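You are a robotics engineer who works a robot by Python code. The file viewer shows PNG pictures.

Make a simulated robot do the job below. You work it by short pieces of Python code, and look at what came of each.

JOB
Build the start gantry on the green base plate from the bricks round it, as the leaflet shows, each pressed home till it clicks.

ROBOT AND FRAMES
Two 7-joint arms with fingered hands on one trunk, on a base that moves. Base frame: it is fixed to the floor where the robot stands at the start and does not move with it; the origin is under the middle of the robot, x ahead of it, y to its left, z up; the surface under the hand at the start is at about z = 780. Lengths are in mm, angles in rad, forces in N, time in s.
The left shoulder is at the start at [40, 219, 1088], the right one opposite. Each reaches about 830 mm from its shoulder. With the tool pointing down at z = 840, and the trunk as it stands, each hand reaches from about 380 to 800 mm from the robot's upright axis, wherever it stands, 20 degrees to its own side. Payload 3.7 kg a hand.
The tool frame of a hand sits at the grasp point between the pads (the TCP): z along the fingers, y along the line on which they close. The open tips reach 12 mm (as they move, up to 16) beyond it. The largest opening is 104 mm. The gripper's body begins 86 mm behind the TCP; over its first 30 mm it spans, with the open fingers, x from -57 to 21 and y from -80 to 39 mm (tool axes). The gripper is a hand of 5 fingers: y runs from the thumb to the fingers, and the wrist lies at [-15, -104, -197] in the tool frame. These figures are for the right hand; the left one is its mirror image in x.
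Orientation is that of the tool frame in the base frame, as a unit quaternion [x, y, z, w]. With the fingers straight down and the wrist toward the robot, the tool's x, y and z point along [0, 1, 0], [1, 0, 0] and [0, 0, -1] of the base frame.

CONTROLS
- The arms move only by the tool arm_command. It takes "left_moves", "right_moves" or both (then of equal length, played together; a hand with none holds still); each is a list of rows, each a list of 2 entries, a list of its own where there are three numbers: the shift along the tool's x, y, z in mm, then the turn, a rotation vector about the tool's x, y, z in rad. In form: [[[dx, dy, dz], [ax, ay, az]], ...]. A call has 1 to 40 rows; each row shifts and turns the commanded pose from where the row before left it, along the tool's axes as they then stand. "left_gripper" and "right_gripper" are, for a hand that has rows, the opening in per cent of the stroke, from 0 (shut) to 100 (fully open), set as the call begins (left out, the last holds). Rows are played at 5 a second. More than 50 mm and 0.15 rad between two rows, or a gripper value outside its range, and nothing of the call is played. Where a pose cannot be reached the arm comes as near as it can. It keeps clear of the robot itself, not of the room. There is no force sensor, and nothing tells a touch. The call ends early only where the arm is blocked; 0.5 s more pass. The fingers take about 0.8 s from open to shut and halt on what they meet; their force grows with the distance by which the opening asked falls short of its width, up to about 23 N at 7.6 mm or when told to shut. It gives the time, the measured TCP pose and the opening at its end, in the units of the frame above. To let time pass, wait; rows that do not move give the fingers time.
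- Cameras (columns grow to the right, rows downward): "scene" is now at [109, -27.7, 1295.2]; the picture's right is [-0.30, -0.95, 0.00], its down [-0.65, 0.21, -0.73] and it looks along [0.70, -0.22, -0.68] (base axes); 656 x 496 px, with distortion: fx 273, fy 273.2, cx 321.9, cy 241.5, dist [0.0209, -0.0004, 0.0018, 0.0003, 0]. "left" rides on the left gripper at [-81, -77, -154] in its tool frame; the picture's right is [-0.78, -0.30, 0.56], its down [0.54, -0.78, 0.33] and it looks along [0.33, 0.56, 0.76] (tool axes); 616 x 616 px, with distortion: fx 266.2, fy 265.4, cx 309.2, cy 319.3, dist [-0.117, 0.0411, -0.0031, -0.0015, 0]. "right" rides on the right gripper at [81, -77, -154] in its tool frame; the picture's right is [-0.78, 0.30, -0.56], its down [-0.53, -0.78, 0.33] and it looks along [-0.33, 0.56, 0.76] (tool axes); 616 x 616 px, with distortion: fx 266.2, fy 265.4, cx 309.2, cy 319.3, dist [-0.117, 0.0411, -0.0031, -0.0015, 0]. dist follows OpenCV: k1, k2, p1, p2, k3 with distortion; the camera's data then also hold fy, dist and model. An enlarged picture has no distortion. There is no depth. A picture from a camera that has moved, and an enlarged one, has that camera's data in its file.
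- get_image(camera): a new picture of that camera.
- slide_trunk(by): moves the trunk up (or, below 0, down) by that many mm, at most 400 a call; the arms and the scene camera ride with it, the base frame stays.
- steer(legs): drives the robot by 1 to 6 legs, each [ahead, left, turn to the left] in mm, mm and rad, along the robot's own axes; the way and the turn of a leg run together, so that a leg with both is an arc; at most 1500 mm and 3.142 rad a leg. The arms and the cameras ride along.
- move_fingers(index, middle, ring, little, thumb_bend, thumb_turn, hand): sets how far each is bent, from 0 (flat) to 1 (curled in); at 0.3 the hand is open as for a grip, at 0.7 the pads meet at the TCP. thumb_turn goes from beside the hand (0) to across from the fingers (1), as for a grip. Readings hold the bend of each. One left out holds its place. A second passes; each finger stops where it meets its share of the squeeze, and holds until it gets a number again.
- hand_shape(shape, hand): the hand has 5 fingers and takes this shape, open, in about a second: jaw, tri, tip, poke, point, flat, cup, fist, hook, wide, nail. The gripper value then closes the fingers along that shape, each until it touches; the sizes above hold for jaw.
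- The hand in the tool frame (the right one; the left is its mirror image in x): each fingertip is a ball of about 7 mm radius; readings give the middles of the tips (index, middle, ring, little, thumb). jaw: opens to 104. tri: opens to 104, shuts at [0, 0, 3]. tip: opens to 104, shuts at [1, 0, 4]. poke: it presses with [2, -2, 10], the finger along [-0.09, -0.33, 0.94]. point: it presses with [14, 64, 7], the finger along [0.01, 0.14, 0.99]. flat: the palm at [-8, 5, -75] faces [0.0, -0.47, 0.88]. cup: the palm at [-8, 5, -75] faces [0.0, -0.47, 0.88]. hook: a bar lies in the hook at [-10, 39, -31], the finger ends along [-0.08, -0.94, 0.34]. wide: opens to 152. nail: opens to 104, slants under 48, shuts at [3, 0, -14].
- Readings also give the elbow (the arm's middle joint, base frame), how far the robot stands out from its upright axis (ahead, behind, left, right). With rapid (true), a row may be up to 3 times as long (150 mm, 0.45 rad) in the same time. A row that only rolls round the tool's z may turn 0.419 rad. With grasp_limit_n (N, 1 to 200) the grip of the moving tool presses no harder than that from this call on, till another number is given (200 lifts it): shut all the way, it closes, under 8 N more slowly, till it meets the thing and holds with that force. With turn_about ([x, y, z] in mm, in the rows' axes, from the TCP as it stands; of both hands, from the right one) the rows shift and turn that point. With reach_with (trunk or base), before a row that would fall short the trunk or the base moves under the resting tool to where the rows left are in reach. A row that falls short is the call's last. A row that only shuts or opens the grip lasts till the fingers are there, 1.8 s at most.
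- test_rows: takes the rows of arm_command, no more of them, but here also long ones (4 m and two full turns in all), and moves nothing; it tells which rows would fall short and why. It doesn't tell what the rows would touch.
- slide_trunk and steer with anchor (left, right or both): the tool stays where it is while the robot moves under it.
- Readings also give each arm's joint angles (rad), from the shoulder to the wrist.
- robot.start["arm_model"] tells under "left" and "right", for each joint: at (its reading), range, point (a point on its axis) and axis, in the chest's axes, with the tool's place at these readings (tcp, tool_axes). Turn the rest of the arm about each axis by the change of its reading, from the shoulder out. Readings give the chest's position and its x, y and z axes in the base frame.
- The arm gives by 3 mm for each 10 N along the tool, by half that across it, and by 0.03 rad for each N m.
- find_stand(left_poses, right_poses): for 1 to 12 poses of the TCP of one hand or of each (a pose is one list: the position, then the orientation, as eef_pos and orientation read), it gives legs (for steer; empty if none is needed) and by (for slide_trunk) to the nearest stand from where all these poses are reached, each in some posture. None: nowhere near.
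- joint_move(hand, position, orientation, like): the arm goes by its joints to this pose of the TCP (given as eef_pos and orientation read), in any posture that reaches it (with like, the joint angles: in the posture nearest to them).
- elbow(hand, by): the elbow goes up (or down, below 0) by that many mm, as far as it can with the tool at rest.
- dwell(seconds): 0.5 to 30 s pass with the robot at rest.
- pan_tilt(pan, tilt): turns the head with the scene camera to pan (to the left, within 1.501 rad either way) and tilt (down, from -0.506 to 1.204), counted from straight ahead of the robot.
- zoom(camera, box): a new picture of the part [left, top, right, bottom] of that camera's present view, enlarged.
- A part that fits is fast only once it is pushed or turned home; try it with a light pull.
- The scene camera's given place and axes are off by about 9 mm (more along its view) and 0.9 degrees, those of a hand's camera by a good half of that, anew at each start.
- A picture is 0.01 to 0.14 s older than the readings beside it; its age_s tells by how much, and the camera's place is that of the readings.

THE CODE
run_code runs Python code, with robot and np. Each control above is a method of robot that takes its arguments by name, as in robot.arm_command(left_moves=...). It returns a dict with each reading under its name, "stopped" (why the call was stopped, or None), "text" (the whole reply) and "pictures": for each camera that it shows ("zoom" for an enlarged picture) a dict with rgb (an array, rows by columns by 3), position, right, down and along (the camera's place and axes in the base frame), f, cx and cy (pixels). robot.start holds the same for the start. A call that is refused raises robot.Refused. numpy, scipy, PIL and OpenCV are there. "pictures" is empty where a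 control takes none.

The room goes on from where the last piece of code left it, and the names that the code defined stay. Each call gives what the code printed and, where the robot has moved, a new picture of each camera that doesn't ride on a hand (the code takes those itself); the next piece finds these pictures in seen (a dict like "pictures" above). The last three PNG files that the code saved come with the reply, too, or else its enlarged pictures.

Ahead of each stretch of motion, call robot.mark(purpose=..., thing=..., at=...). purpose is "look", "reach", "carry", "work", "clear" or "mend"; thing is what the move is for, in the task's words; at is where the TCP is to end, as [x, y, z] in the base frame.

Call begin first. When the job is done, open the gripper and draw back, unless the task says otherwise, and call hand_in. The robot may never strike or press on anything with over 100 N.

Request:
begin()

```text
The code runs in /workdir/runs/start0.
t: 0.0
left_eef_pos: [478.5, 405.5, 973.1]
left_orientation: [0.707, 0.707, 0.0, 0.0]
left_gripper_width: 103.5
left_shape: jaw
left_bend: [0.3, 0.3, 0.3, 0.3, 0.3, 0.97]
left_fingertips: [[-6.3, 57.2, 2.8], [10.9, 59.1, 4.5], [27.9, 60.3, -0.1], [42.8, 57.3, -19.2], [0.4, -58.9, 2.7]]
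left_joint angles: [0.794, 1.185, -0.298, 1.861, 1.168, -1.553, 0.38]
left_elbow: [143.6, 511.4, 1014.0]
right_eef_pos: [405.4, -323.9, 1044.4]
right_orientation: [0.707, 0.707, 0.0, 0.0]
right_gripper_width: 103.5
right_shape: jaw
right_bend: [0.3, 0.3, 0.3, 0.3, 0.3, 0.97]
right_fingertips: [[5.5, 58.3, 2.2], [-10.7, 59.7, 3.3], [-28.7, 58.7, 0.8], [-43.0, 57.2, -19.0], [-0.3, -59.0, 2.2]]
right_joint angles: [1.176, 1.227, -0.487, 2.152, -1.785, 1.787, -2.416]
right_elbow: [154.2, -515.7, 1058.8]
trunk travel left (down, up): [-325.0, 146.0]
robot x, y, heading: [1.8, -0.8, -0.001]
stands out: [554.0, 387.0, 585.0, 591.0]
chest position: [1.8, 0.9, 1085.5]
chest axes: [[1.0, 0.0, -0.0009], [0.0, 1.0, -0.0002], [0.0009, 0.0002, 1.0]]
head pan, tilt: [-0.309, 0.75]
at 0 s; pictures: scene
```

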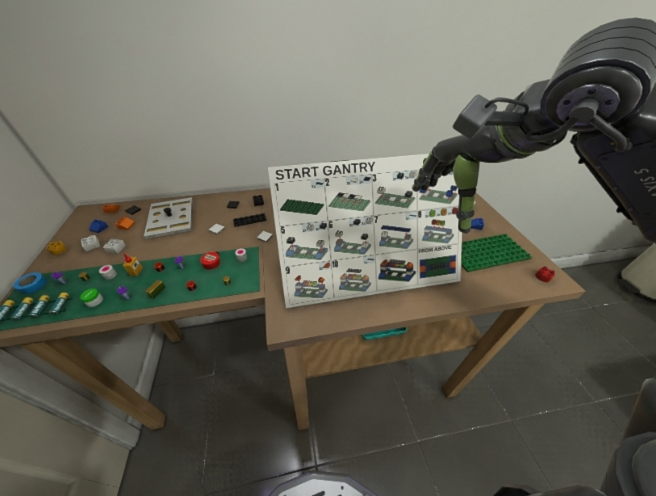

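```python
from PIL import Image
import cv2, json
print(robot.start.keys())
print({k:v for k,v in robot.start.items() if k not in ('pictures','text')})
def save(p,name):
    Image.fromarray(np.asarray(p['rgb']).astype(np.uint8)).save(name)
r=robot.zoom(camera='scene',box=[260,145,470,310])
p=r['pictures']['zoom']; print({k:v for k,v in p.items() if k!='rgb'}, p['rgb'].shape)
save(p,'z1.png')
r=robot.get_image(camera='left'); save(r['pictures']['left'],'l.png')
r=robot.get_image(camera='right'); save(r['pictures']['right'],'r.png')
```

```text
dict_keys(['stopped', 'text', 't', 'left_eef_pos', 'left_orientation', 'left_gripper_width', 'left_shape', 'left_bend', 'left_fingertips', 'left_joint angles', 'left_elbow', 'right_eef_pos', 'right_orientation', 'right_gripper_width', 'right_shape', 'right_bend', 'right_fingertips', 'right_joint angles', 'right_elbow', 'trunk travel left (down, up)', 'robot x, y, heading', 'stands out', 'chest position', 'chest axes', 'head pan, tilt', 'pictures', 'arm_model'])
{'stopped': None, 't': 0.0, 'left_eef_pos': [478.5, 405.5, 973.1], 'left_orientation': [0.707, 0.707, 0.0, 0.0], 'left_gripper_width': 103.5, 'left_shape': 'jaw', 'left_bend': [0.3, 0.3, 0.3, 0.3, 0.3, 0.97], 'left_fingertips': [[-6.3, 57.2, 2.8], [10.9, 59.1, 4.5], [27.9, 60.3, -0.1], [42.8, 57.3, -19.2], [0.4, -58.9, 2.7]], 'left_joint angles': [0.794, 1.185, -0.298, 1.861, 1.168, -1.553, 0.38], 'left_elbow': [143.6, 511.4, 1014.0], 'right_eef_pos': [405.4, -323.9, 1044.4], 'right_orientation': [0.707, 0.707, 0.0, 0.0], 'right_gripper_width': 103.5, 'right_shape': 'jaw', 'right_bend': [0.3, 0.3, 0.3, 0.3, 0.3, 0.97], 'right_fingertips': [[5.5, 58.3, 2.2], [-10.7, 59.7, 3.3], [-28.7, 58.7, 0.8], [-43.0, 57.2, -19.0], [-0.3, -59.0, 2.2]], 'right_joint angles': [1.176, 1.227,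 -0.487, 2.152, -1.785, 1.787, -2.416], 'right_elbow': [154.2, -515.7, 1058.8], 'trunk travel left (down, up)': [-325.0, 146.0], 'robot x, y, heading': [1.8, -0.8, -0.001], 'stands out': [554.0, 387.0, 585.0, 591.0], 'chest position': [1.8, 0.9, 1085.5], 'chest axes': [[1.0, 0.0, -0.0009], [0.0, 1.0, -0.0002], [0.0009, 0.0002, 1.0]], 'head pan, tilt': [-0.309, 0.75], 'arm_model': {'left': {'at': [0.79412, 1.18578, -0.2988, 1.86104, 1.16745, -1.55404, 0.37978], 'range': [[-1.15192, 2.96706], [-0.40143, 2.56563], [-2.56563, 2.56563], [0.03491, 2.51327], [-2.86234, 2.86234], [-2.00713, 2.00713], [-3.00197, 3.00197]], 'point': [[39.1, 150.4, 0.6], [39.1, 218.9, 0.7], [64.6, 307.1, -24.3], [141.4, 510.7, -72.9], [221.8, 493.1, -24.0], [371.4, 419.1, 84.7], [404.5, 419.1, 40.8]], 'axis': [[0.0, -1.0, -0.0002], [0.7003, -0.0001, 0.7138], [-0.268, -0.9269, 0.2628], [0.4261, -0.3587, -0.8305], [-0.7512, 0.3713, -0.5458], [-0.2964, -0.9285, -0.2237], [-0.6023, 0.0, 0.7982]], 'slides': [False, False, False, False, False, False, False], 'tcp': [476.0, 404.2, -112.5], 'tool_axes': [[0.0006, 1.0, 0.0004], [1.0, -0.0006, 0.0007], [0.0007, 0.0004, -1.0]]}, 'right': {'at': [1.17548, 1.22766, -0.48712, 2.15129, -1.78477, 1.78704, -2.41588], 'range': [[-1.15192, 2.96706], [-0.40143, 2.56563], [-2.56563, 2.56563], [0.03491, 2.51327], [-2.86234, 2.86234], [-2.00713, 2.00713], [-3.00197, 3.00197]], 'point': [[39.1, -150.8, 0.6], [39.1, -219.3, 0.6], [68.6, -309.0, -11.7], [152.5, -514.9, -27.5], [208.4, -468.2, 34.7], [298.8, -339.2, 156.4], [331.9, -339.2, 112.6]], 'axis': [[0.0, -1.0, -0.0002], [-0.3843, 0.0002, -0.9232], [0.3106, -0.9417, -0.1294], [-0.5884, -0.2974, 0.7519], [0.4539, 0.6481, 0.6115], [-0.5289, 0.7483, -0.4004], [0.603, -0.0006, -0.7977]], 'slides': [False, False, False, False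, False, False, False], 'tcp': [403.5, -324.3, -40.7], 'tool_axes': [[0.0006, 1.0, -0.0002], [1.0, -0.0006, 0.0015], [0.0015, -0.0002, -1.0]]}}}
{'position': array([ 109. ,  -27.7, 1295.2]), 'right': array([-3.034e-01, -9.529e-01,  4.000e-04]), 'down': array([-0.6505,  0.2068, -0.7309]), 'along': array([ 0.6963, -0.222 , -0.6825]), 'f': 832.8, 'cx': 197.7, 'cy': 293.6, 'age_s': 0.072} (502, 656, 3)
at 0 s; pictures: z1.png, l.png, r.png
```

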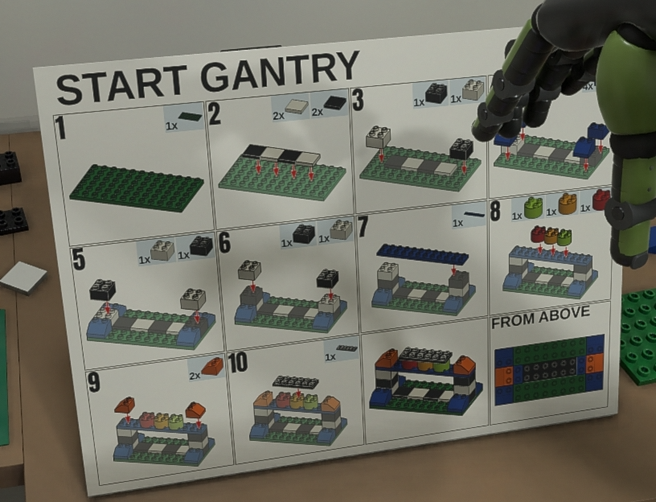

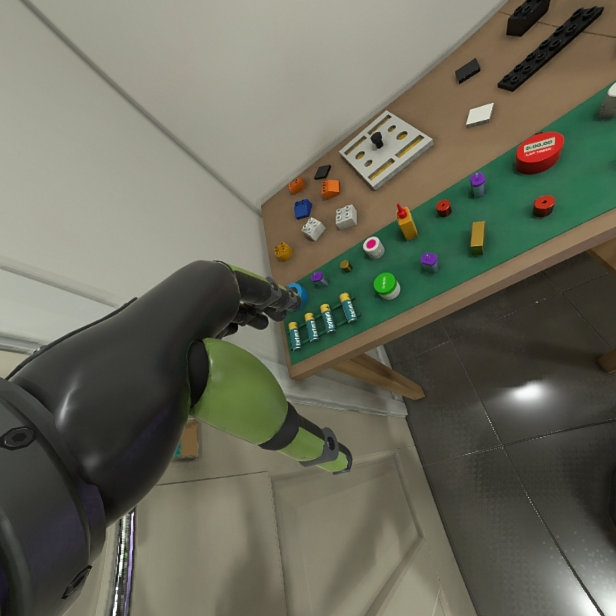

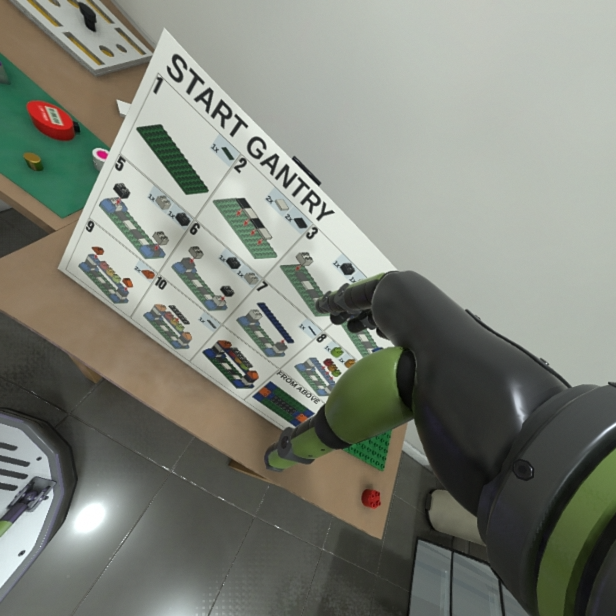

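```python
def Z(cam,box,name=None):
    r=robot.zoom(camera=cam,box=[int(b) for b in box]); p=r['pictures']['zoom']
    if name: save(p,name)
    return p
p=Z('scene',[270,165,380,248],'z1.png')
p=Z('scene',[360,160,470,243],'z2.png')
p=Z('scene',[275,225,385,308],'z3.png')
```

```text
at 0 s; pictures: z1.png, z2.png, z3.png
```

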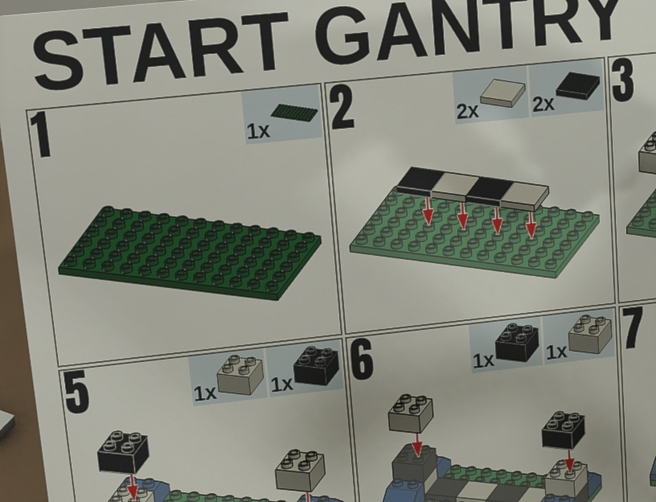

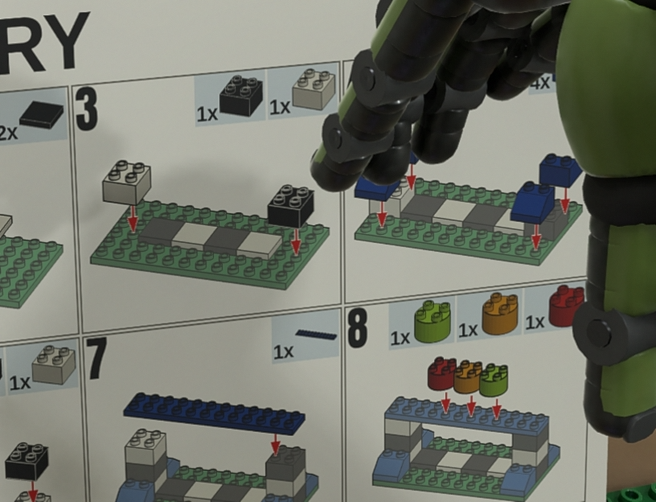

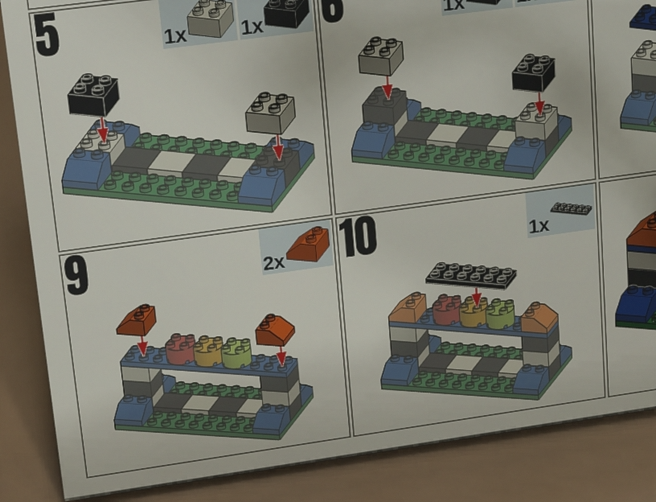

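```python
p=Z('scene',[360,210,470,293],'z1.png')
p=Z('scene',[30,180,170,285],'z2.png')
p=Z('scene',[160,180,300,285],'z3.png')
```

```text
at 0 s; pictures: z1.png, z2.png, z3.png
```

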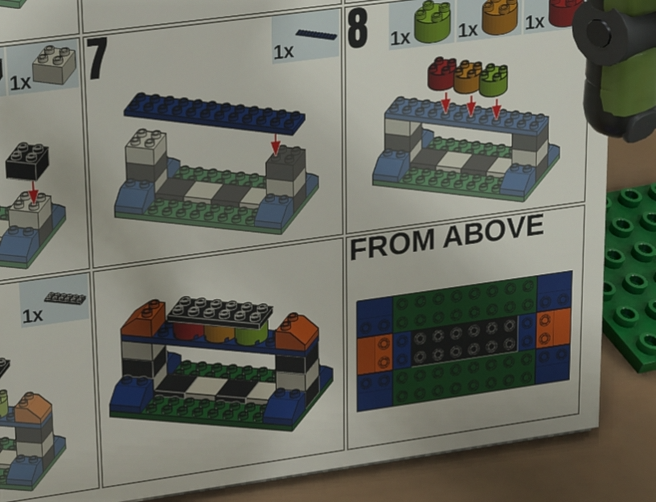

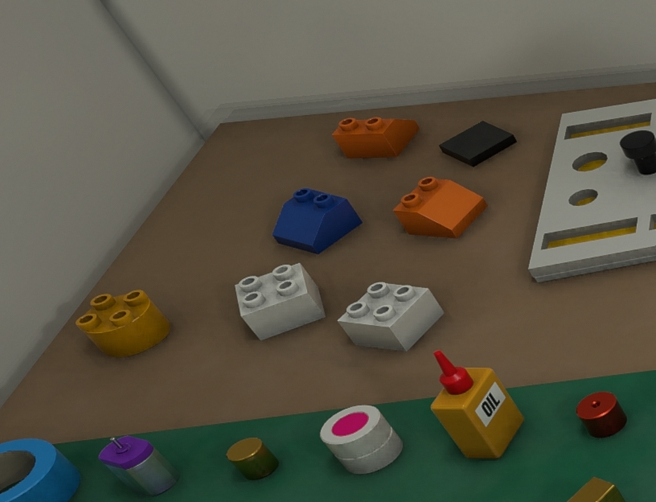

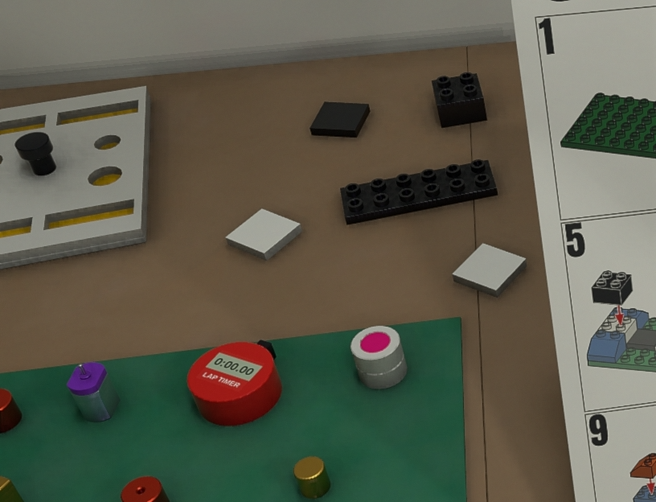

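```python
p=Z('scene',[440,190,590,303],'z1.png')
p=Z('right',[180,160,310,290],'z2.png')
p=Z('right',[190,280,350,440],'z3.png')
```

```text
at 0 s; pictures: z1.png, z2.png, z3.png
```

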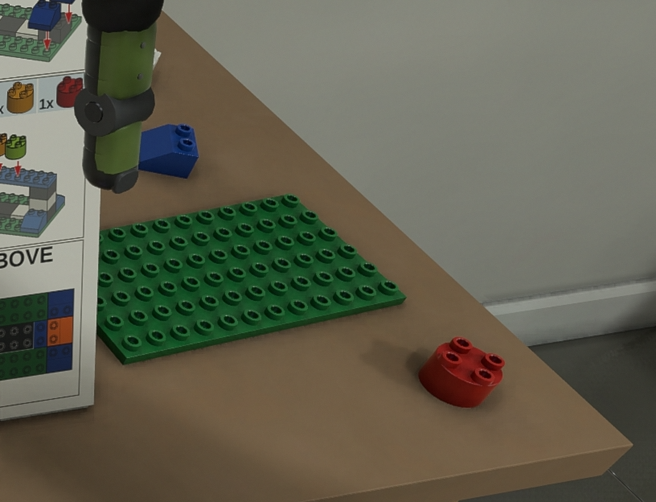

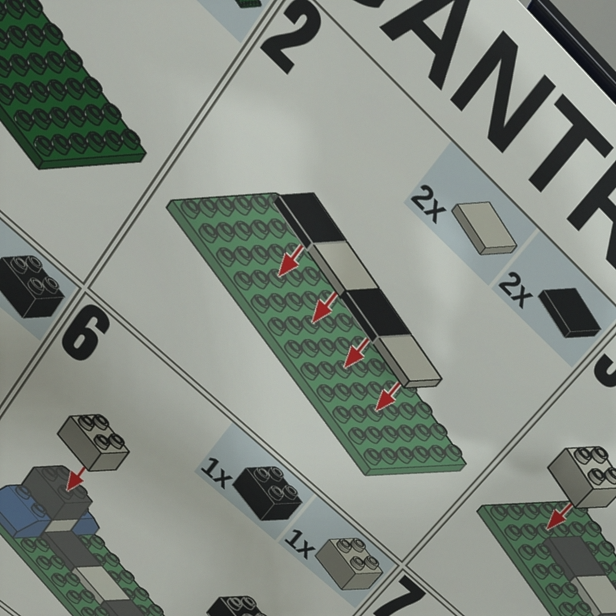

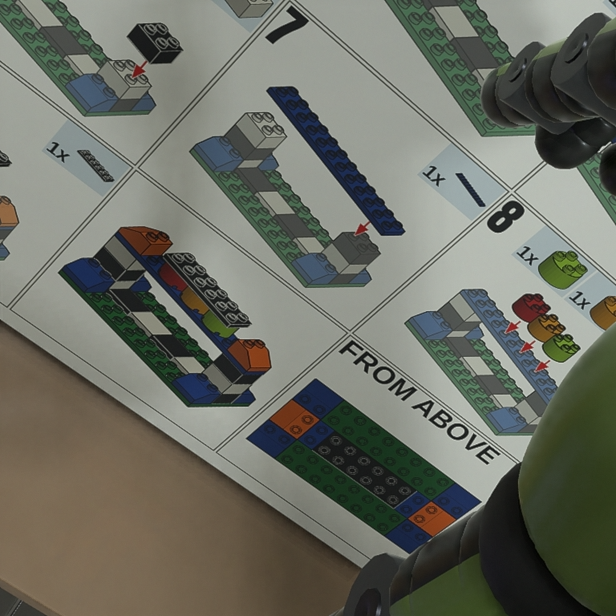

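```python
from scipy.spatial.transform import Rotation as Rot
np.set_printoptions(precision=2,suppress=True,linewidth=160)
sp=robot.start['pictures']['scene']; print({k:v for k,v in sp.items() if k!='rgb'})
def camK(p):
    f=p.get('f',p.get('fx')); fy=p.get('fy',f)
    K=np.array([[f,0,p['cx']],[0,fy,p['cy']],[0,0,1.]]); d=np.array(p.get('dist',[0,0,0,0,0]),float)
    R=np.array([p['right'],p['down'],p['along']],float).T
    return K,d,R,np.array(p['position'],float)
def ray(p,uv):
    K,d,R,c=camK(p)
    n=cv2.undistortPointsIter(np.array(uv,float).reshape(-1,1,2),K,d,None,None,(3,50,1e-9)).reshape(-1,2)
    v=np.c_[n,np.ones(len(n))]@R.T
    return c,v/np.linalg.norm(v,axis=1)[:,None]
def bp(p,uv,z=780):
    c,v=ray(p,uv); t=(z-c[2])/v[:,2]
    return c+v*t[:,None]
def proj(p,X):
    K,d,R,c=camK(p); X=np.array(X,float).reshape(-1,3); Xc=(X-c)@R
    return cv2.projectPoints(Xc,np.zeros(3),np.zeros(3),K,d)[0].reshape(-1,2)
pts={'tblR corner':(584,291),'tbl near-left':(267,345),'leaf bl':(287,307),'leaf br':(461,282),'plate near-left':(468,272),'plate near right':(532,257),'plate far right':(506,235),'red':(545,276),'blue':(476,226),'yellow':(57,249),'white1':(91,244),'white2':(114,247),'blueL':(98,227),'or1':(112,209),'or2':(125,225),'btile':(133,210),'btile2':(233,204),'blk':(258,202),'bplate':(250,219),'wtile':(216,228),'wtile2':(264,236),'L tbl far-left':(77,205),'L tbl near':(0,340),'farseam':(260,190),'jig':(168,217)}
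for k,v in pts.items(): print(k,bp(sp,[v])[0])
```

```text
{'position': array([ 109. ,  -27.7, 1295.2]), 'right': array([-0.3 , -0.95,  0.  ]), 'down': array([-0.65,  0.21, -0.73]), 'along': array([ 0.7 , -0.22, -0.68]), 'f': 273.0, 'cx': 321.9, 'cy': 241.5, 'fy': 273.2, 'dist': array([ 0.02, -0.  ,  0.  ,  0.  ,  0.  ]), 'model': 'radial', 'age_s': 0.072}
tblR corner [ 297.29 -715.41  780.  ]
tbl near-left [384.41  -2.63 780.  ]
leaf bl [457.26 -58.35 780.  ]
leaf br [ 400.85 -467.43  780.  ]
plate near-left [ 421.84 -504.17  780.  ]
plate near right [ 415.67 -694.28  780.  ]
plate far right [ 504.09 -697.2   780.  ]
red [ 357.03 -670.68  780.  ]
blue [ 561.94 -645.27  780.  ]
yellow [820.77 480.3  780.  ]
white1 [815.66 402.34 780.  ]
white2 [783.88 341.79 780.  ]
blueL [890.89 403.45 780.  ]
or1 [976.98 385.5  780.  ]
or2 [877.67 332.28 780.  ]
btile [951.76 323.16 780.  ]
btile2 [891.26  24.83 780.  ]
blk [878.17 -53.64 780.  ]
bplate [795.84 -18.05 780.  ]
wtile [783.18  81.02 780.  ]
wtile2 [705.91 -46.38 780.  ]
L tbl far-left [1033.49  493.57  780.  ]
L tbl near [558.59 489.93 780.  ]
farseam [948.36 -70.35 780.  ]
jig [880.95 217.32 780.  ]
at 0 s; pictures: none, as the robot has not moved
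```

```python
def topview(p,x0,x1,y0,y1,z=780,s=1.0,grid=100):
    # image: up = +x, left = +y
    H=int((x1-x0)*s); W=int((y1-y0)*s)
    xs=x1-(np.arange(H)+.5)/s; ys=y1-(np.arange(W)+.5)/s
    X,Y=np.meshgrid(xs,ys,indexing='ij')
    P=np.c_[X.ravel(),Y.ravel(),np.full(X.size,z)]
    K,d,R,c=camK(p); Xc=(P-c)@R
    xn=Xc[:,0]/Xc[:,2]; yn=Xc[:,1]/Xc[:,2]; r2=xn*xn+yn*yn
    rad=1+d[0]*r2+d[1]*r2*r2+d[4]*r2**3
    xd=xn*rad+2*d[2]*xn*yn+d[3]*(r2+2*xn*xn); yd=yn*rad+d[2]*(r2+2*yn*yn)+2*d[3]*xn*yn
    u=(K[0,0]*xd+K[0,2]); v=(K[1,1]*yd+K[1,2]); u[Xc[:,2]<1]=-1e4
    im=cv2.remap(np.asarray(p['rgb']).astype(np.uint8),u.reshape(H,W).astype(np.float32),v.reshape(H,W).astype(np.float32),cv2.INTER_CUBIC)
    im=np.ascontiguousarray(im)
    if grid:
        for x in np.arange(np.ceil(x0/grid)*grid,x1,grid):
            r=int((x1-x)*s); cv2.line(im,(0,r),(W,r),(255,255,0),1); cv2.putText(im,str(int(x)),(2,r-2),0,0.4,(255,255,0),1)
        for y in np.arange(np.ceil(y0/grid)*grid,y1,grid):
            cc=int((y1-y)*s); cv2.line(im,(cc,0),(cc,H),(0,255,255),1); cv2.putText(im,str(int(y)),(cc+2,12),0,0.4,(0,255,255),1)
    return im
Image.fromarray(topview(sp,200,1100,-800,650,s=0.8)).save('top.png')
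p=Z('scene',[200,270,656,496],'z1.png')
p=Z('right',[250,350,616,616],'z2.png')
```

```text
at 0 s; pictures: top.png, z1.png, z2.png
```

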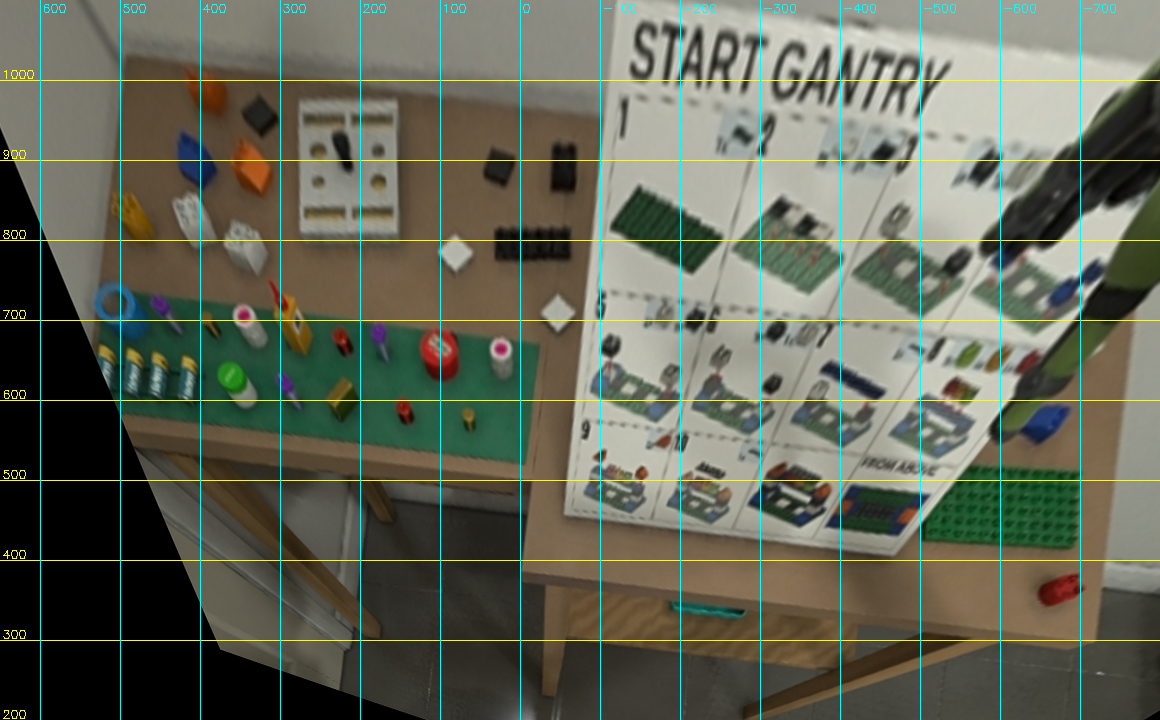

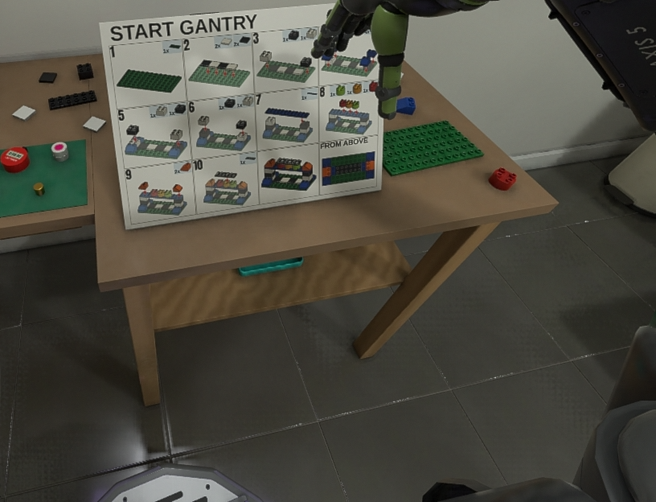

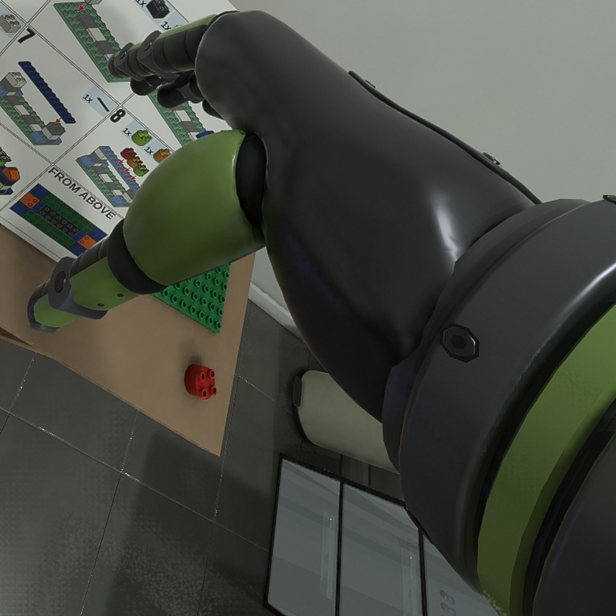

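```python
pr=robot.get_image(camera='right')['pictures']['right']; pl=robot.get_image(camera='left')['pictures']['left']
print({k:v for k,v in pr.items() if k!='rgb'})
def tri(obs):
    A=np.zeros((3,3)); b=np.zeros(3); L=[]
    for p,uv in obs:
        c,v=ray(p,[uv]); v=v[0]; M=np.eye(3)-np.outer(v,v); A+=M; b+=M@c; L.append((M,c))
    X=np.linalg.solve(A,b)
    return X,[round(float(np.linalg.norm(M@(X-c))),2) for M,c in L]
print('top-left',tri([(sp,(267.5,167)),(pr,(165,28))]))
print('bot-left',tri([(sp,(287,307)),(pr,(58,268))]))
print('corner',tri([(sp,(584,291)),(pr,(382,539))]))
print('red',tri([(sp,(545,273)),(pr,(371,498))]))
print('plate corner',tri([(sp,(532,257)),(pr,(383,470))]))
print('wtile',tri([(sp,(216,228)),(pl,(480,114))]))
print('yellow',tri([(sp,(57,247)),(pl,(283,251))]))
print('btile',tri([(sp,(133,210)),(pl,(322,171))]))
print(bp(pr,[(412,540),(440,490),(410,580),(490,545)],0))
print(bp(sp,[(422,330),(452,397),(303,428),(160,428),(178,340),(656,262),(620,285)],0))
```

```text
{'position': array([ 329.1, -242.9, 1199.9]), 'right': array([ 0.3 , -0.78,  0.56]), 'down': array([-0.78, -0.53, -0.33]), 'along': array([ 0.56, -0.33, -0.76]), 'f': 266.2, 'cx': 309.2, 'cy': 319.3, 'fy': 265.4, 'dist': array([-0.12,  0.04, -0.  , -0.  ,  0.  ]), 'model': 'radial', 'age_s': 0.069}
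top-left (array([ 617.89,  -75.62, 1038.66]), [6.07, 6.07])
bot-left (array([464.  , -56.34, 777.16]), [4.61, 4.61])
corner (array([ 303.23, -744.87,  764.22]), [5.19, 5.19])
red (array([ 364.79, -683.69,  779.03]), [2.38, 2.38])
plate corner (array([ 427.45, -723.88,  760.45]), [2.82, 2.82])
wtile (array([771.35,  78.18, 794.78]), [4.58, 4.58])
yellow (array([809.47, 466.79, 798.31]), [3.24, 3.24])
btile (array([937.93, 316.39, 794.22]), [4.92, 4.92])
[[  291.06 -1905.98     0.  ]
 [  626.28 -2165.05     0.  ]
 [  108.62 -1915.05     0.  ]
 [  414.63 -2834.57     0.  ]]
[[  640.78  -737.42     0.  ]
 [  333.05  -684.72     0.  ]
 [  416.3    -46.8      0.  ]
 [  593.02   493.54     0.  ]
 [  964.25   452.2      0.  ]
 [  621.21 -2393.06     0.  ]
 [  554.9  -1993.38     0.  ]]
at 0 s; pictures: none, as the robot has not moved
```

```python
import time, os
print(os.cpu_count())
p1=Z('left',[450,40,553,143],'z1.png')
p2=Z('scene',[195,180,304,262],'z2.png')
p3=Z('left',[260,160,363,263],'z3.png')
print({k:v for k,v in p1.items() if k!='rgb'})
print(robot.start['text'])
```

```text
2
{'position': array([ 399.5,  323.6, 1126.3]), 'right': array([-0.3 , -0.78, -0.56]), 'down': array([-0.78,  0.53, -0.33]), 'along': array([ 0.56,  0.33, -0.76]), 'f': 1424.7, 'cx': -808.5, 'cy': 1620.5, 'age_s': 0.085}
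t: 0.0
left_eef_pos: [478.5, 405.5, 973.1]
left_orientation: [0.707, 0.707, 0.0, 0.0]
left_gripper_width: 103.5
left_shape: jaw
left_bend: [0.3, 0.3, 0.3, 0.3, 0.3, 0.97]
left_fingertips: [[-6.3, 57.2, 2.8], [10.9, 59.1, 4.5], [27.9, 60.3, -0.1], [42.8, 57.3, -19.2], [0.4, -58.9, 2.7]]
left_joint angles: [0.794, 1.185, -0.298, 1.861, 1.168, -1.553, 0.38]
left_elbow: [143.6, 511.4, 1014.0]
right_eef_pos: [405.4, -323.9, 1044.4]
right_orientation: [0.707, 0.707, 0.0, 0.0]
right_gripper_width: 103.5
right_shape: jaw
right_bend: [0.3, 0.3, 0.3, 0.3, 0.3, 0.97]
right_fingertips: [[5.5, 58.3, 2.2], [-10.7, 59.7, 3.3], [-28.7, 58.7, 0.8], [-43.0, 57.2, -19.0], [-0.3, -59.0, 2.2]]
right_joint angles: [1.176, 1.227, -0.487, 2.152, -1.785, 1.787, -2.416]
right_elbow: [154.2, -515.7, 1058.8]
trunk travel left (down, up): [-325.0, 146.0]
robot x, y, heading: [1.8, -0.8, -0.001]
stands out: [554.0, 387.0, 585.0, 591.0]
chest position: [1.8, 0.9, 1085.5]
chest axes: [[1.0, 0.0, -0.0009], [0.0, 1.0, -0.0002], [0.0009, 0.0002, 1.0]]
head pan, tilt: [-0.309, 0.75]
at 0 s; pictures: z1.png, z2.png, z3.png
```

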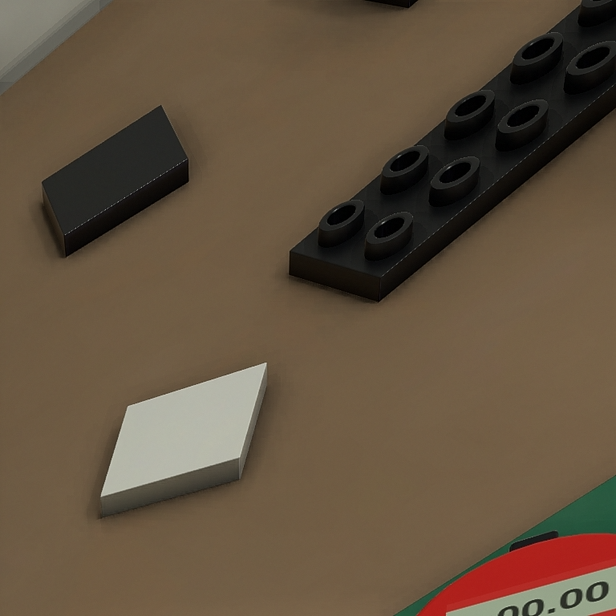

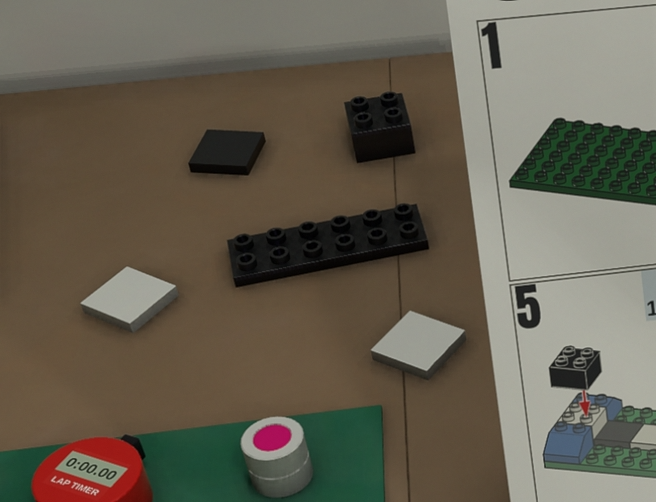

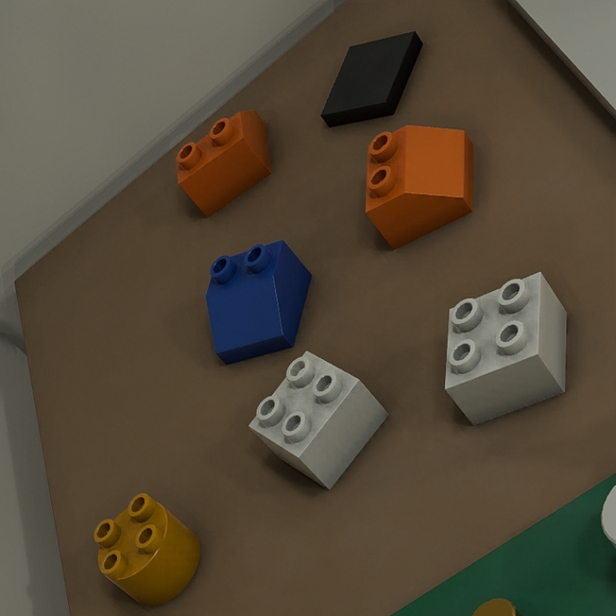

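```python
lib=r'''
from scipy.optimize import least_squares
from scipy.ndimage import map_coordinates, gaussian_filter
DIM=dict(sr=4.7,sh=4.5,si=2.9,H=19.2,P=6.4,gap=0.2,lip=6.0,base=6.4)
class Model:
    def __init__(s): s.segs=[]; s.circ=[]; s.cyl=[]; s.conv=[]
    def prism(s,poly,w):
        # poly in (x,z) counter-clockwise, extruded along y +-w/2
        n=len(poly); A=[];b=[]
        for i in range(n):
            (x0,z0),(x1,z1)=poly[i],poly[(i+1)%n]
            for y in (-w/2,w/2): s.segs.append(((x0,y,z0),(x1,y,z1)))
            s.segs.append(((x0,-w/2,z0),(x0,w/2,z0)))
            nn=np.array([z1-z0,0,-(x1-x0)]); nn=nn/np.linalg.norm(nn); A.append(nn); b.append(nn@[x0,0,z0])
        A+=[[0,1,0],[0,-1,0]]; b+=[w/2,w/2]; s.conv.append((np.array(A,float),np.array(b,float)))
    def cylinder(s,x,y,z0,z1,r,ri=None,bottom=True):
        s.cyl.append((x,y,z0,z1,r)); s.circ.append((x,y,z1,r))
        if bottom: s.circ.append((x,y,z0,r))
        if ri: s.circ.append((x,y,z1,ri))
    def samples(s,cam,step=1.5):
        P=[];T=[]
        for a,b in s.segs:
            a=np.array(a,float);b=np.array(b,float);L=np.linalg.norm(b-a);n=max(2,int(L/step))
            t=(np.arange(n)+.5)/n; P.append(a+t[:,None]*(b-a)); T.append(np.tile((b-a)/L,(n,1)))
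        for x,y,z,r in s.circ:
            n=max(8,int(2*np.pi*r/step)); t=np.arange(n)*2*np.pi/n
            P.append(np.c_[x+r*np.cos(t),y+r*np.sin(t),np.full(n,z)]); T.append(np.c_[-np.sin(t),np.cos(t),np.zeros(n)])
        for x,y,z0,z1,r in s.cyl:
            d=cam[:2]-[x,y]; D=np.linalg.norm(d)
            if D>r*1.5:
                a0=np.arctan2(d[1],d[0]); da=np.arccos(r/D); n=max(2,int((z1-z0)/step)); t=(np.arange(n)+.5)/n
                for a in (a0+da,a0-da):
                    P.append(np.c_[np.full(n,x+r*np.cos(a)),np.full(n,y+r*np.sin(a)),z0+t*(z1-z0)]); T.append(np.tile([0,0,1.],(n,1)))
        P=np.vstack(P);T=np.vstack(T); v=~s.hides(P,cam)
        return P[v],T[v]
    def hides(s,P,cam,eps=0.06):
        D=cam-P; hid=np.zeros(len(P),bool)
        for A,b in s.conv:
            den=D@A.T; num=(b-eps)-P@A.T
            with np.errstate(all='ignore'): t=num/den
            t0=np.max(np.where(den<0,t,-np.inf),1); t1=np.min(np.where(den>0,t,np.inf),1)
            hid|=(np.maximum(t0,0)<np.minimum(t1,1))
        for x,y,z0,z1,r in s.cyl:
            o=P[:,:2]-[x,y]; a=(D[:,:2]**2).sum(1); bq=(o*D[:,:2]).sum(1); c=(o**2).sum(1)-(r-eps)**2
            disc=bq*bq-a*c; sq=np.sqrt(np.maximum(disc,0)); ta=(-bq-sq)/a; tb=(-bq+sq)/a
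            tz0=(z0+eps-P[:,2])/D[:,2]; tz1=(z1-eps-P[:,2])/D[:,2]
            lo=np.maximum(np.maximum(ta,np.minimum(tz0,tz1)),0); hi=np.minimum(np.minimum(tb,np.maximum(tz0,tz1)),1)
            hid|=(disc>0)&(lo<hi)
        return hid
def mk(kind,D=None):
    D={**DIM,**(D or {})}; m=Model(); g=D['gap']; m.kind=kind
    def box(nx,ny,h,studs=True):
        a=nx*8-g/2; m.prism([(-a,0),(a,0),(a,h),(-a,h)],ny*16-g)
        if studs:
            for i in range(nx):
                for j in range(ny): m.cylinder((i-(nx-1)/2)*16,(j-(ny-1)/2)*16,h,h+D['sh'],D['sr'],D['si'])
        m.h=h
    if kind=='tile': box(2,2,D['P'],False)
    elif kind=='brick': box(2,2,D['H'])
    elif kind=='p6': box(6,2,D['P'])
    elif kind=='p12': box(12,2,D['P'])
    elif kind=='base': box(12,6,D['base'])
    elif kind=='slope':   # slopes down toward +x
        a=16-g/2; H=D['H']; m.prism([(-a,0),(a,0),(a,D['lip']),(0,H),(-a,H)],32-g); m.h=H
        for y in (-8,8): m.cylinder(-8,y,H,H+D['sh'],D['sr'],D['si'])
    elif kind=='round':
        H=D['H']; m.cylinder(0,0,0,H,16-g/2); m.h=H
        for x in (-8,8):
            for y in (-8,8): m.cylinder(x,y,H,H+D['sh'],D['sr'],D['si'])
    return m
def T4(p,R):
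    T=np.eye(4); T[:3,:3]=R; T[:3,3]=p; return T
def pose4(x,y,z,yaw): return T4([x,y,z],Rot.from_euler('z',yaw).as_matrix())
def app(T,P): return np.asarray(P,float)@T[:3,:3].T+T[:3,3]
def inv(T): return T4(-T[:3,:3].T@T[:3,3],T[:3,:3].T)
def pj(p,X):
    K,d,R,c=camK(p); Xc=(np.asarray(X,float).reshape(-1,3)-c)@R
    xn=Xc[:,0]/Xc[:,2]; yn=Xc[:,1]/Xc[:,2]
    if d.any():
        r2=xn*xn+yn*yn; rad=1+d[0]*r2+d[1]*r2*r2+d[4]*r2**3
        xn,yn=xn*rad+2*d[2]*xn*yn+d[3]*(r2+2*xn*xn), yn*rad+d[2]*(r2+2*yn*yn)+2*d[3]*xn*yn
    return np.c_[K[0,0]*xn+K[0,2],K[1,1]*yn+K[1,2]]
def prep(p,sig=1.0):
    key='_g%.1f'%sig
    if key not in p:
        im=np.log(np.asarray(p['rgb']).astype(np.float32)+14.)
        im=cv2.GaussianBlur(im,(0,0),sig)
        p[key]=(cv2.Sobel(im,cv2.CV_32F,1,0,ksize=3)/8,cv2.Sobel(im,cv2.CV_32F,0,1,ksize=3)/8)
    return p[key]
def samp(im,uv):
    sh=uv.shape[:-1]; u=uv.reshape(-1,2).astype(np.float32); n=len(u); pad=(-n)%1000
    u=np.vstack([u,np.zeros((pad,2),np.float32)]).reshape(-1,1000,2)
    o=cv2.remap(im,u[...,0].copy(),u[...,1].copy(),cv2.INTER_LINEAR,borderMode=cv2.BORDER_CONSTANT)
    return o.reshape(-1,*im.shape[2:])[:n].reshape(*sh,*im.shape[2:])
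def vis(m,T,p,occ=(),step=1.5):
    c=np.array(p['position'],float); P,Tn=m.samples(app(inv(T),c),step); W=app(T,P); ok=np.ones(len(P),bool)
    for o in occ:
        if callable(o): ok&=~o(W,p)
        else:
            mm,TT=o; Ti=inv(TT); ok&=~mm.hides(app(Ti,W),app(Ti,c),eps=-0.15)
    uv=pj(p,W); h,w=p['rgb'].shape[:2]; ok&=(uv[:,0]>3)&(uv[:,0]<w-4)&(uv[:,1]>3)&(uv[:,1]<h-4)
    return P[ok],Tn[ok]
def uvn(p,T,P,Tn):
    uv=pj(p,app(T,P)); t=pj(p,app(T,P+0.1*Tn))-uv; t/=np.linalg.norm(t,axis=1)[:,None]+1e-12
    return uv,np.c_[-t[:,1],t[:,0]],t
def search(p,uv,n,t,rng,sig=1.0):
    gx,gy=prep(p,sig); s=np.arange(-rng,rng+.01,0.5); acc=0
    for k in (-2,0,2):
        q=uv[:,None,:]+s[None,:,None]*n[:,None,:]+k*t[:,None,:]*0.7
        acc=acc+samp(gx,q)*n[:,0,None,None]+samp(gy,q)*n[:,1,None,None]
    g=np.linalg.norm(acc/3,axis=2); pk=np.zeros_like(g,bool); pk[:,1:-1]=(g[:,1:-1]>=g[:,:-2])&(g[:,1:-1]>g[:,2:])
    sc=np.where(pk,np.sqrt(g)*np.exp(-0.5*(s/(rng*0.8))**2),0); i=np.clip(sc.argmax(1),1,len(s)-2); r=np.arange(len(i))
    a,b,c=g[r,i-1],g[r,i],g[r,i+1]; off=np.clip(0.5*(a-c)/(a-2*b+c-1e-9),-1,1)*0.5
    w=np.where(sc[r,i]>0,np.clip((b-0.012)/0.04,0,1),0)
    return s[i]+off,w
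def dT(T,x,dof):
    d=dict(zip(dof,x)); T2=T.copy()
    T2[:3,3]+=[d.get('x',0),d.get('y',0),d.get('z',0)]
    T2[:3,:3]=Rot.from_rotvec([d.get('a',0)/50,d.get('b',0)/50,d.get('c',0)/50]).as_matrix()@T[:3,:3]; return T2
def fit(m,T,pics,dof='xyc',rngs=(10,7,5,3,2.5,2),occ=(),step=1.2,ret=False):
    for rng in rngs:
        obs=[]
        for p in pics:
            P,Tn=vis(m,T,p,occ,step)
            if len(P)<5: continue
            uv,n,t=uvn(p,T,P,Tn); d,w=search(p,uv,n,t,rng,1.0 if rng<6 else 1.5); obs.append((p,P,n,uv+d[:,None]*n,w))
        def res(x):
            T2=dT(T,x,dof); return np.concatenate([((pj(p,app(T2,P))-q)*n).sum(1) for p,P,n,q,w in obs])
        W=np.concatenate([o[4] for o in obs]); x=np.zeros(len(dof)); r0=res(x)
        J=np.array([(res(x+1e-3*e)-r0)/1e-3 for e in np.eye(len(dof))]).T; sc=max(0.5,rng/4)
        for it in range(12):
            r=r0+J@x; w=W/(1+(r/sc)**2); H=(J*w[:,None]).T@J+1e-3*np.eye(len(dof)); x=-np.linalg.solve(H,(J*w[:,None]).T@r0)
        T=dT(T,x,dof)
    r=r0+J@x; q=float((W*(abs(r)<1)).sum()/len(r))
    if ret: return T,q,obs,np.sqrt(np.diag(np.linalg.inv(H)))
    return T,q
def coarse(m,T,p,rpx=40,yaws=(0,),occ=(),sig=2.0,stp=2,keepz=True):
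    # shifts in the picture and turns about z; returns the best pose at the same height
    gx,gy=prep(p,sig); best=(-1,None); s=np.arange(-rpx,rpx+1,stp); S=np.array(np.meshgrid(s,s)).reshape(2,-1).T.astype(float)
    for a in yaws:
        T2=T.copy(); T2[:3,:3]=Rot.from_euler('z',a).as_matrix()@T[:3,:3]
        P,Tn=vis(m,T2,p,occ,2.0)
        if len(P)<5: continue
        if len(P)>160: k=np.linspace(0,len(P)-1,160).astype(int); P=P[k];Tn=Tn[k]
        uv,n,t=uvn(p,T2,P,Tn); q=uv[None]+S[:,None]; a1=samp(gx,q); a2=samp(gy,q)
        gn=np.linalg.norm(a1*n[None,:,0,None]+a2*n[None,:,1,None],axis=2); gt=np.linalg.norm(a1*t[None,:,0,None]+a2*t[None,:,1,None],axis=2)
        sc=(np.sqrt(np.minimum(gn,0.12))-np.sqrt(np.minimum(gt,0.12))).mean(1); i=sc.argmax()
        if sc[i]>best[0]:
            ctr=app(T2,[0,0,m.h]); new=bp(p,pj(p,ctr)+S[i],ctr[2])[0]; T3=T2.copy(); T3[:3,3]+=new-ctr; best=(sc[i],T3)
    return best[1],best[0]
def draw(p,items,name=None,occ=(),scale=1.5,gamma=0.7,crop=None):
    im=(255*(np.asarray(p['rgb'])/255.)**gamma).astype(np.uint8); im=cv2.resize(im,None,fx=scale,fy=scale,interpolation=cv2.INTER_CUBIC)
    cols=[(255,0,255),(0,255,255),(255,255,0),(255,0,0)]
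    for k,(m,T) in enumerate(items):
        P,_=vis(m,T,p,occ,1.0)
        if len(P)==0: continue
        for u,v in (pj(p,app(T,P))+.5)*scale-.5: cv2.circle(im,(int(round(u)),int(round(v))),1,cols[k%4],-1)
    if name: Image.fromarray(im).save(name)
    return im
def sheet(ims,name,h=620):
    ims=[cv2.resize(i,(int(i.shape[1]*h/i.shape[0]),h),interpolation=cv2.INTER_AREA) for i in ims]; Image.fromarray(np.hstack(ims)).save(name)
def yawof(T): return np.arctan2(T[1,0],T[0,0])
def sT(T):
    z=T[:3,2]; return '[%.2f %.2f %.2f] yaw %.2f tilt(%.2f %.2f)'%(*T[:3,3],np.degrees(yawof(T)),np.degrees(z[0]),np.degrees(z[1]))
'''
open('lib1.py','w').write(lib); exec(lib)
M={k:mk(k) for k in ['tile','brick','p6','p12','base','slope','round']}
def find(kind,p,uv,z=780,yaws=None,rpx=24,occ=()):
    m=M[kind]; c=bp(p,[uv],z+m.h)[0]
    if yaws is None: yaws=np.radians(np.arange(0,{'slope':360,'p6':180,'p12':180,'base':180}.get(kind,90),4))
    T,s=coarse(m,pose4(c[0],c[1],z,0),p,rpx,yaws,occ); T,q=fit(m,T,[p],occ=occ); return T,q
t0=time.time(); its=[]
for k,uv in [('brick',(495,335)),('brick',(302,405)),('slope',(250,290)),('slope',(410,165)),('round',(125,535)),('tile',(372,75))]:
    T,q=find(k,p3,uv); T2,q2=fit(M[k],T,[p3],'xyzc',rngs=(4,3,2,2)); print(k,sT(T),q,'|',sT(T2),q2); its.append((M[k],T2))
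draw(p3,its,'o1.png',scale=2); its=[]
for k,uv in [('tile',(185,430)),('tile',(115,170)),('p6',(500,120))]:
    T,q=find(k,p1,uv); T2,q2=fit(M[k],T,[p1],'xyzc',rngs=(4,3,2,2)); print(k,sT(T),q,'|',sT(T2),q2); its.append((M[k],T2))
draw(p1,its,'o2.png',scale=2); print(time.time()-t0)
```

```text
brick [785.84 330.68 780.00] yaw 63.38 tilt(0.00 0.00) 0.8805029966348669 | [785.68 330.68 780.14] yaw 63.40 tilt(0.00 0.00) 0.8781169544925529
brick [818.31 393.98 780.00] yaw 19.86 tilt(0.00 0.00) 0.8944140783282201 | [818.07 393.94 780.20] yaw 19.84 tilt(0.00 0.00) 0.8939691855007504
slope [893.05 395.14 780.00] yaw 143.88 tilt(0.00 0.00) 0.7519948209308566 | [895.56 395.47 778.28] yaw 144.05 tilt(0.00 0.00) 0.754576789432289
slope [884.14 322.86 780.00] yaw -113.90 tilt(0.00 0.00) 0.8892307692307693 | [886.45 322.88 778.37] yaw -114.07 tilt(0.00 0.00) 0.9128621032294166
round [821.13 470.67 780.00] yaw 84.39 tilt(0.00 0.00) 0.7747787839034573 | [826.48 472.62 775.87] yaw 84.29 tilt(0.00 0.00) 0.8661612363603718
tile [960.47 317.07 780.00] yaw 43.66 tilt(0.00 0.00) 0.9739949433349856 | [967.09 316.97 775.86] yaw 43.68 tilt(0.00 0.00) 0.9707602339181286
tile [788.87 69.09 780.00] yaw 44.88 tilt(0.00 0.00) 0.944446961898275 | [786.88 70.43 781.78] yaw 44.96 tilt(0.00 0.00) 0.9454479082754025
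tile [900.50 14.60 780.00] yaw 68.22 tilt(0.00 0.00) 0.7980029405564478 | [899.21 15.40 780.87] yaw 68.19 tilt(0.00 0.00) 0.7333866444570764
p6 [803.69 -28.58 780.00] yaw 91.28 tilt(0.00 0.00) 0.6900818685522093 | [800.70 -26.28 782.49] yaw 91.15 tilt(0.00 0.00) 0.7338811638476291
12.71456003189087
at 0 s; pictures: o1.png, o2.png
```

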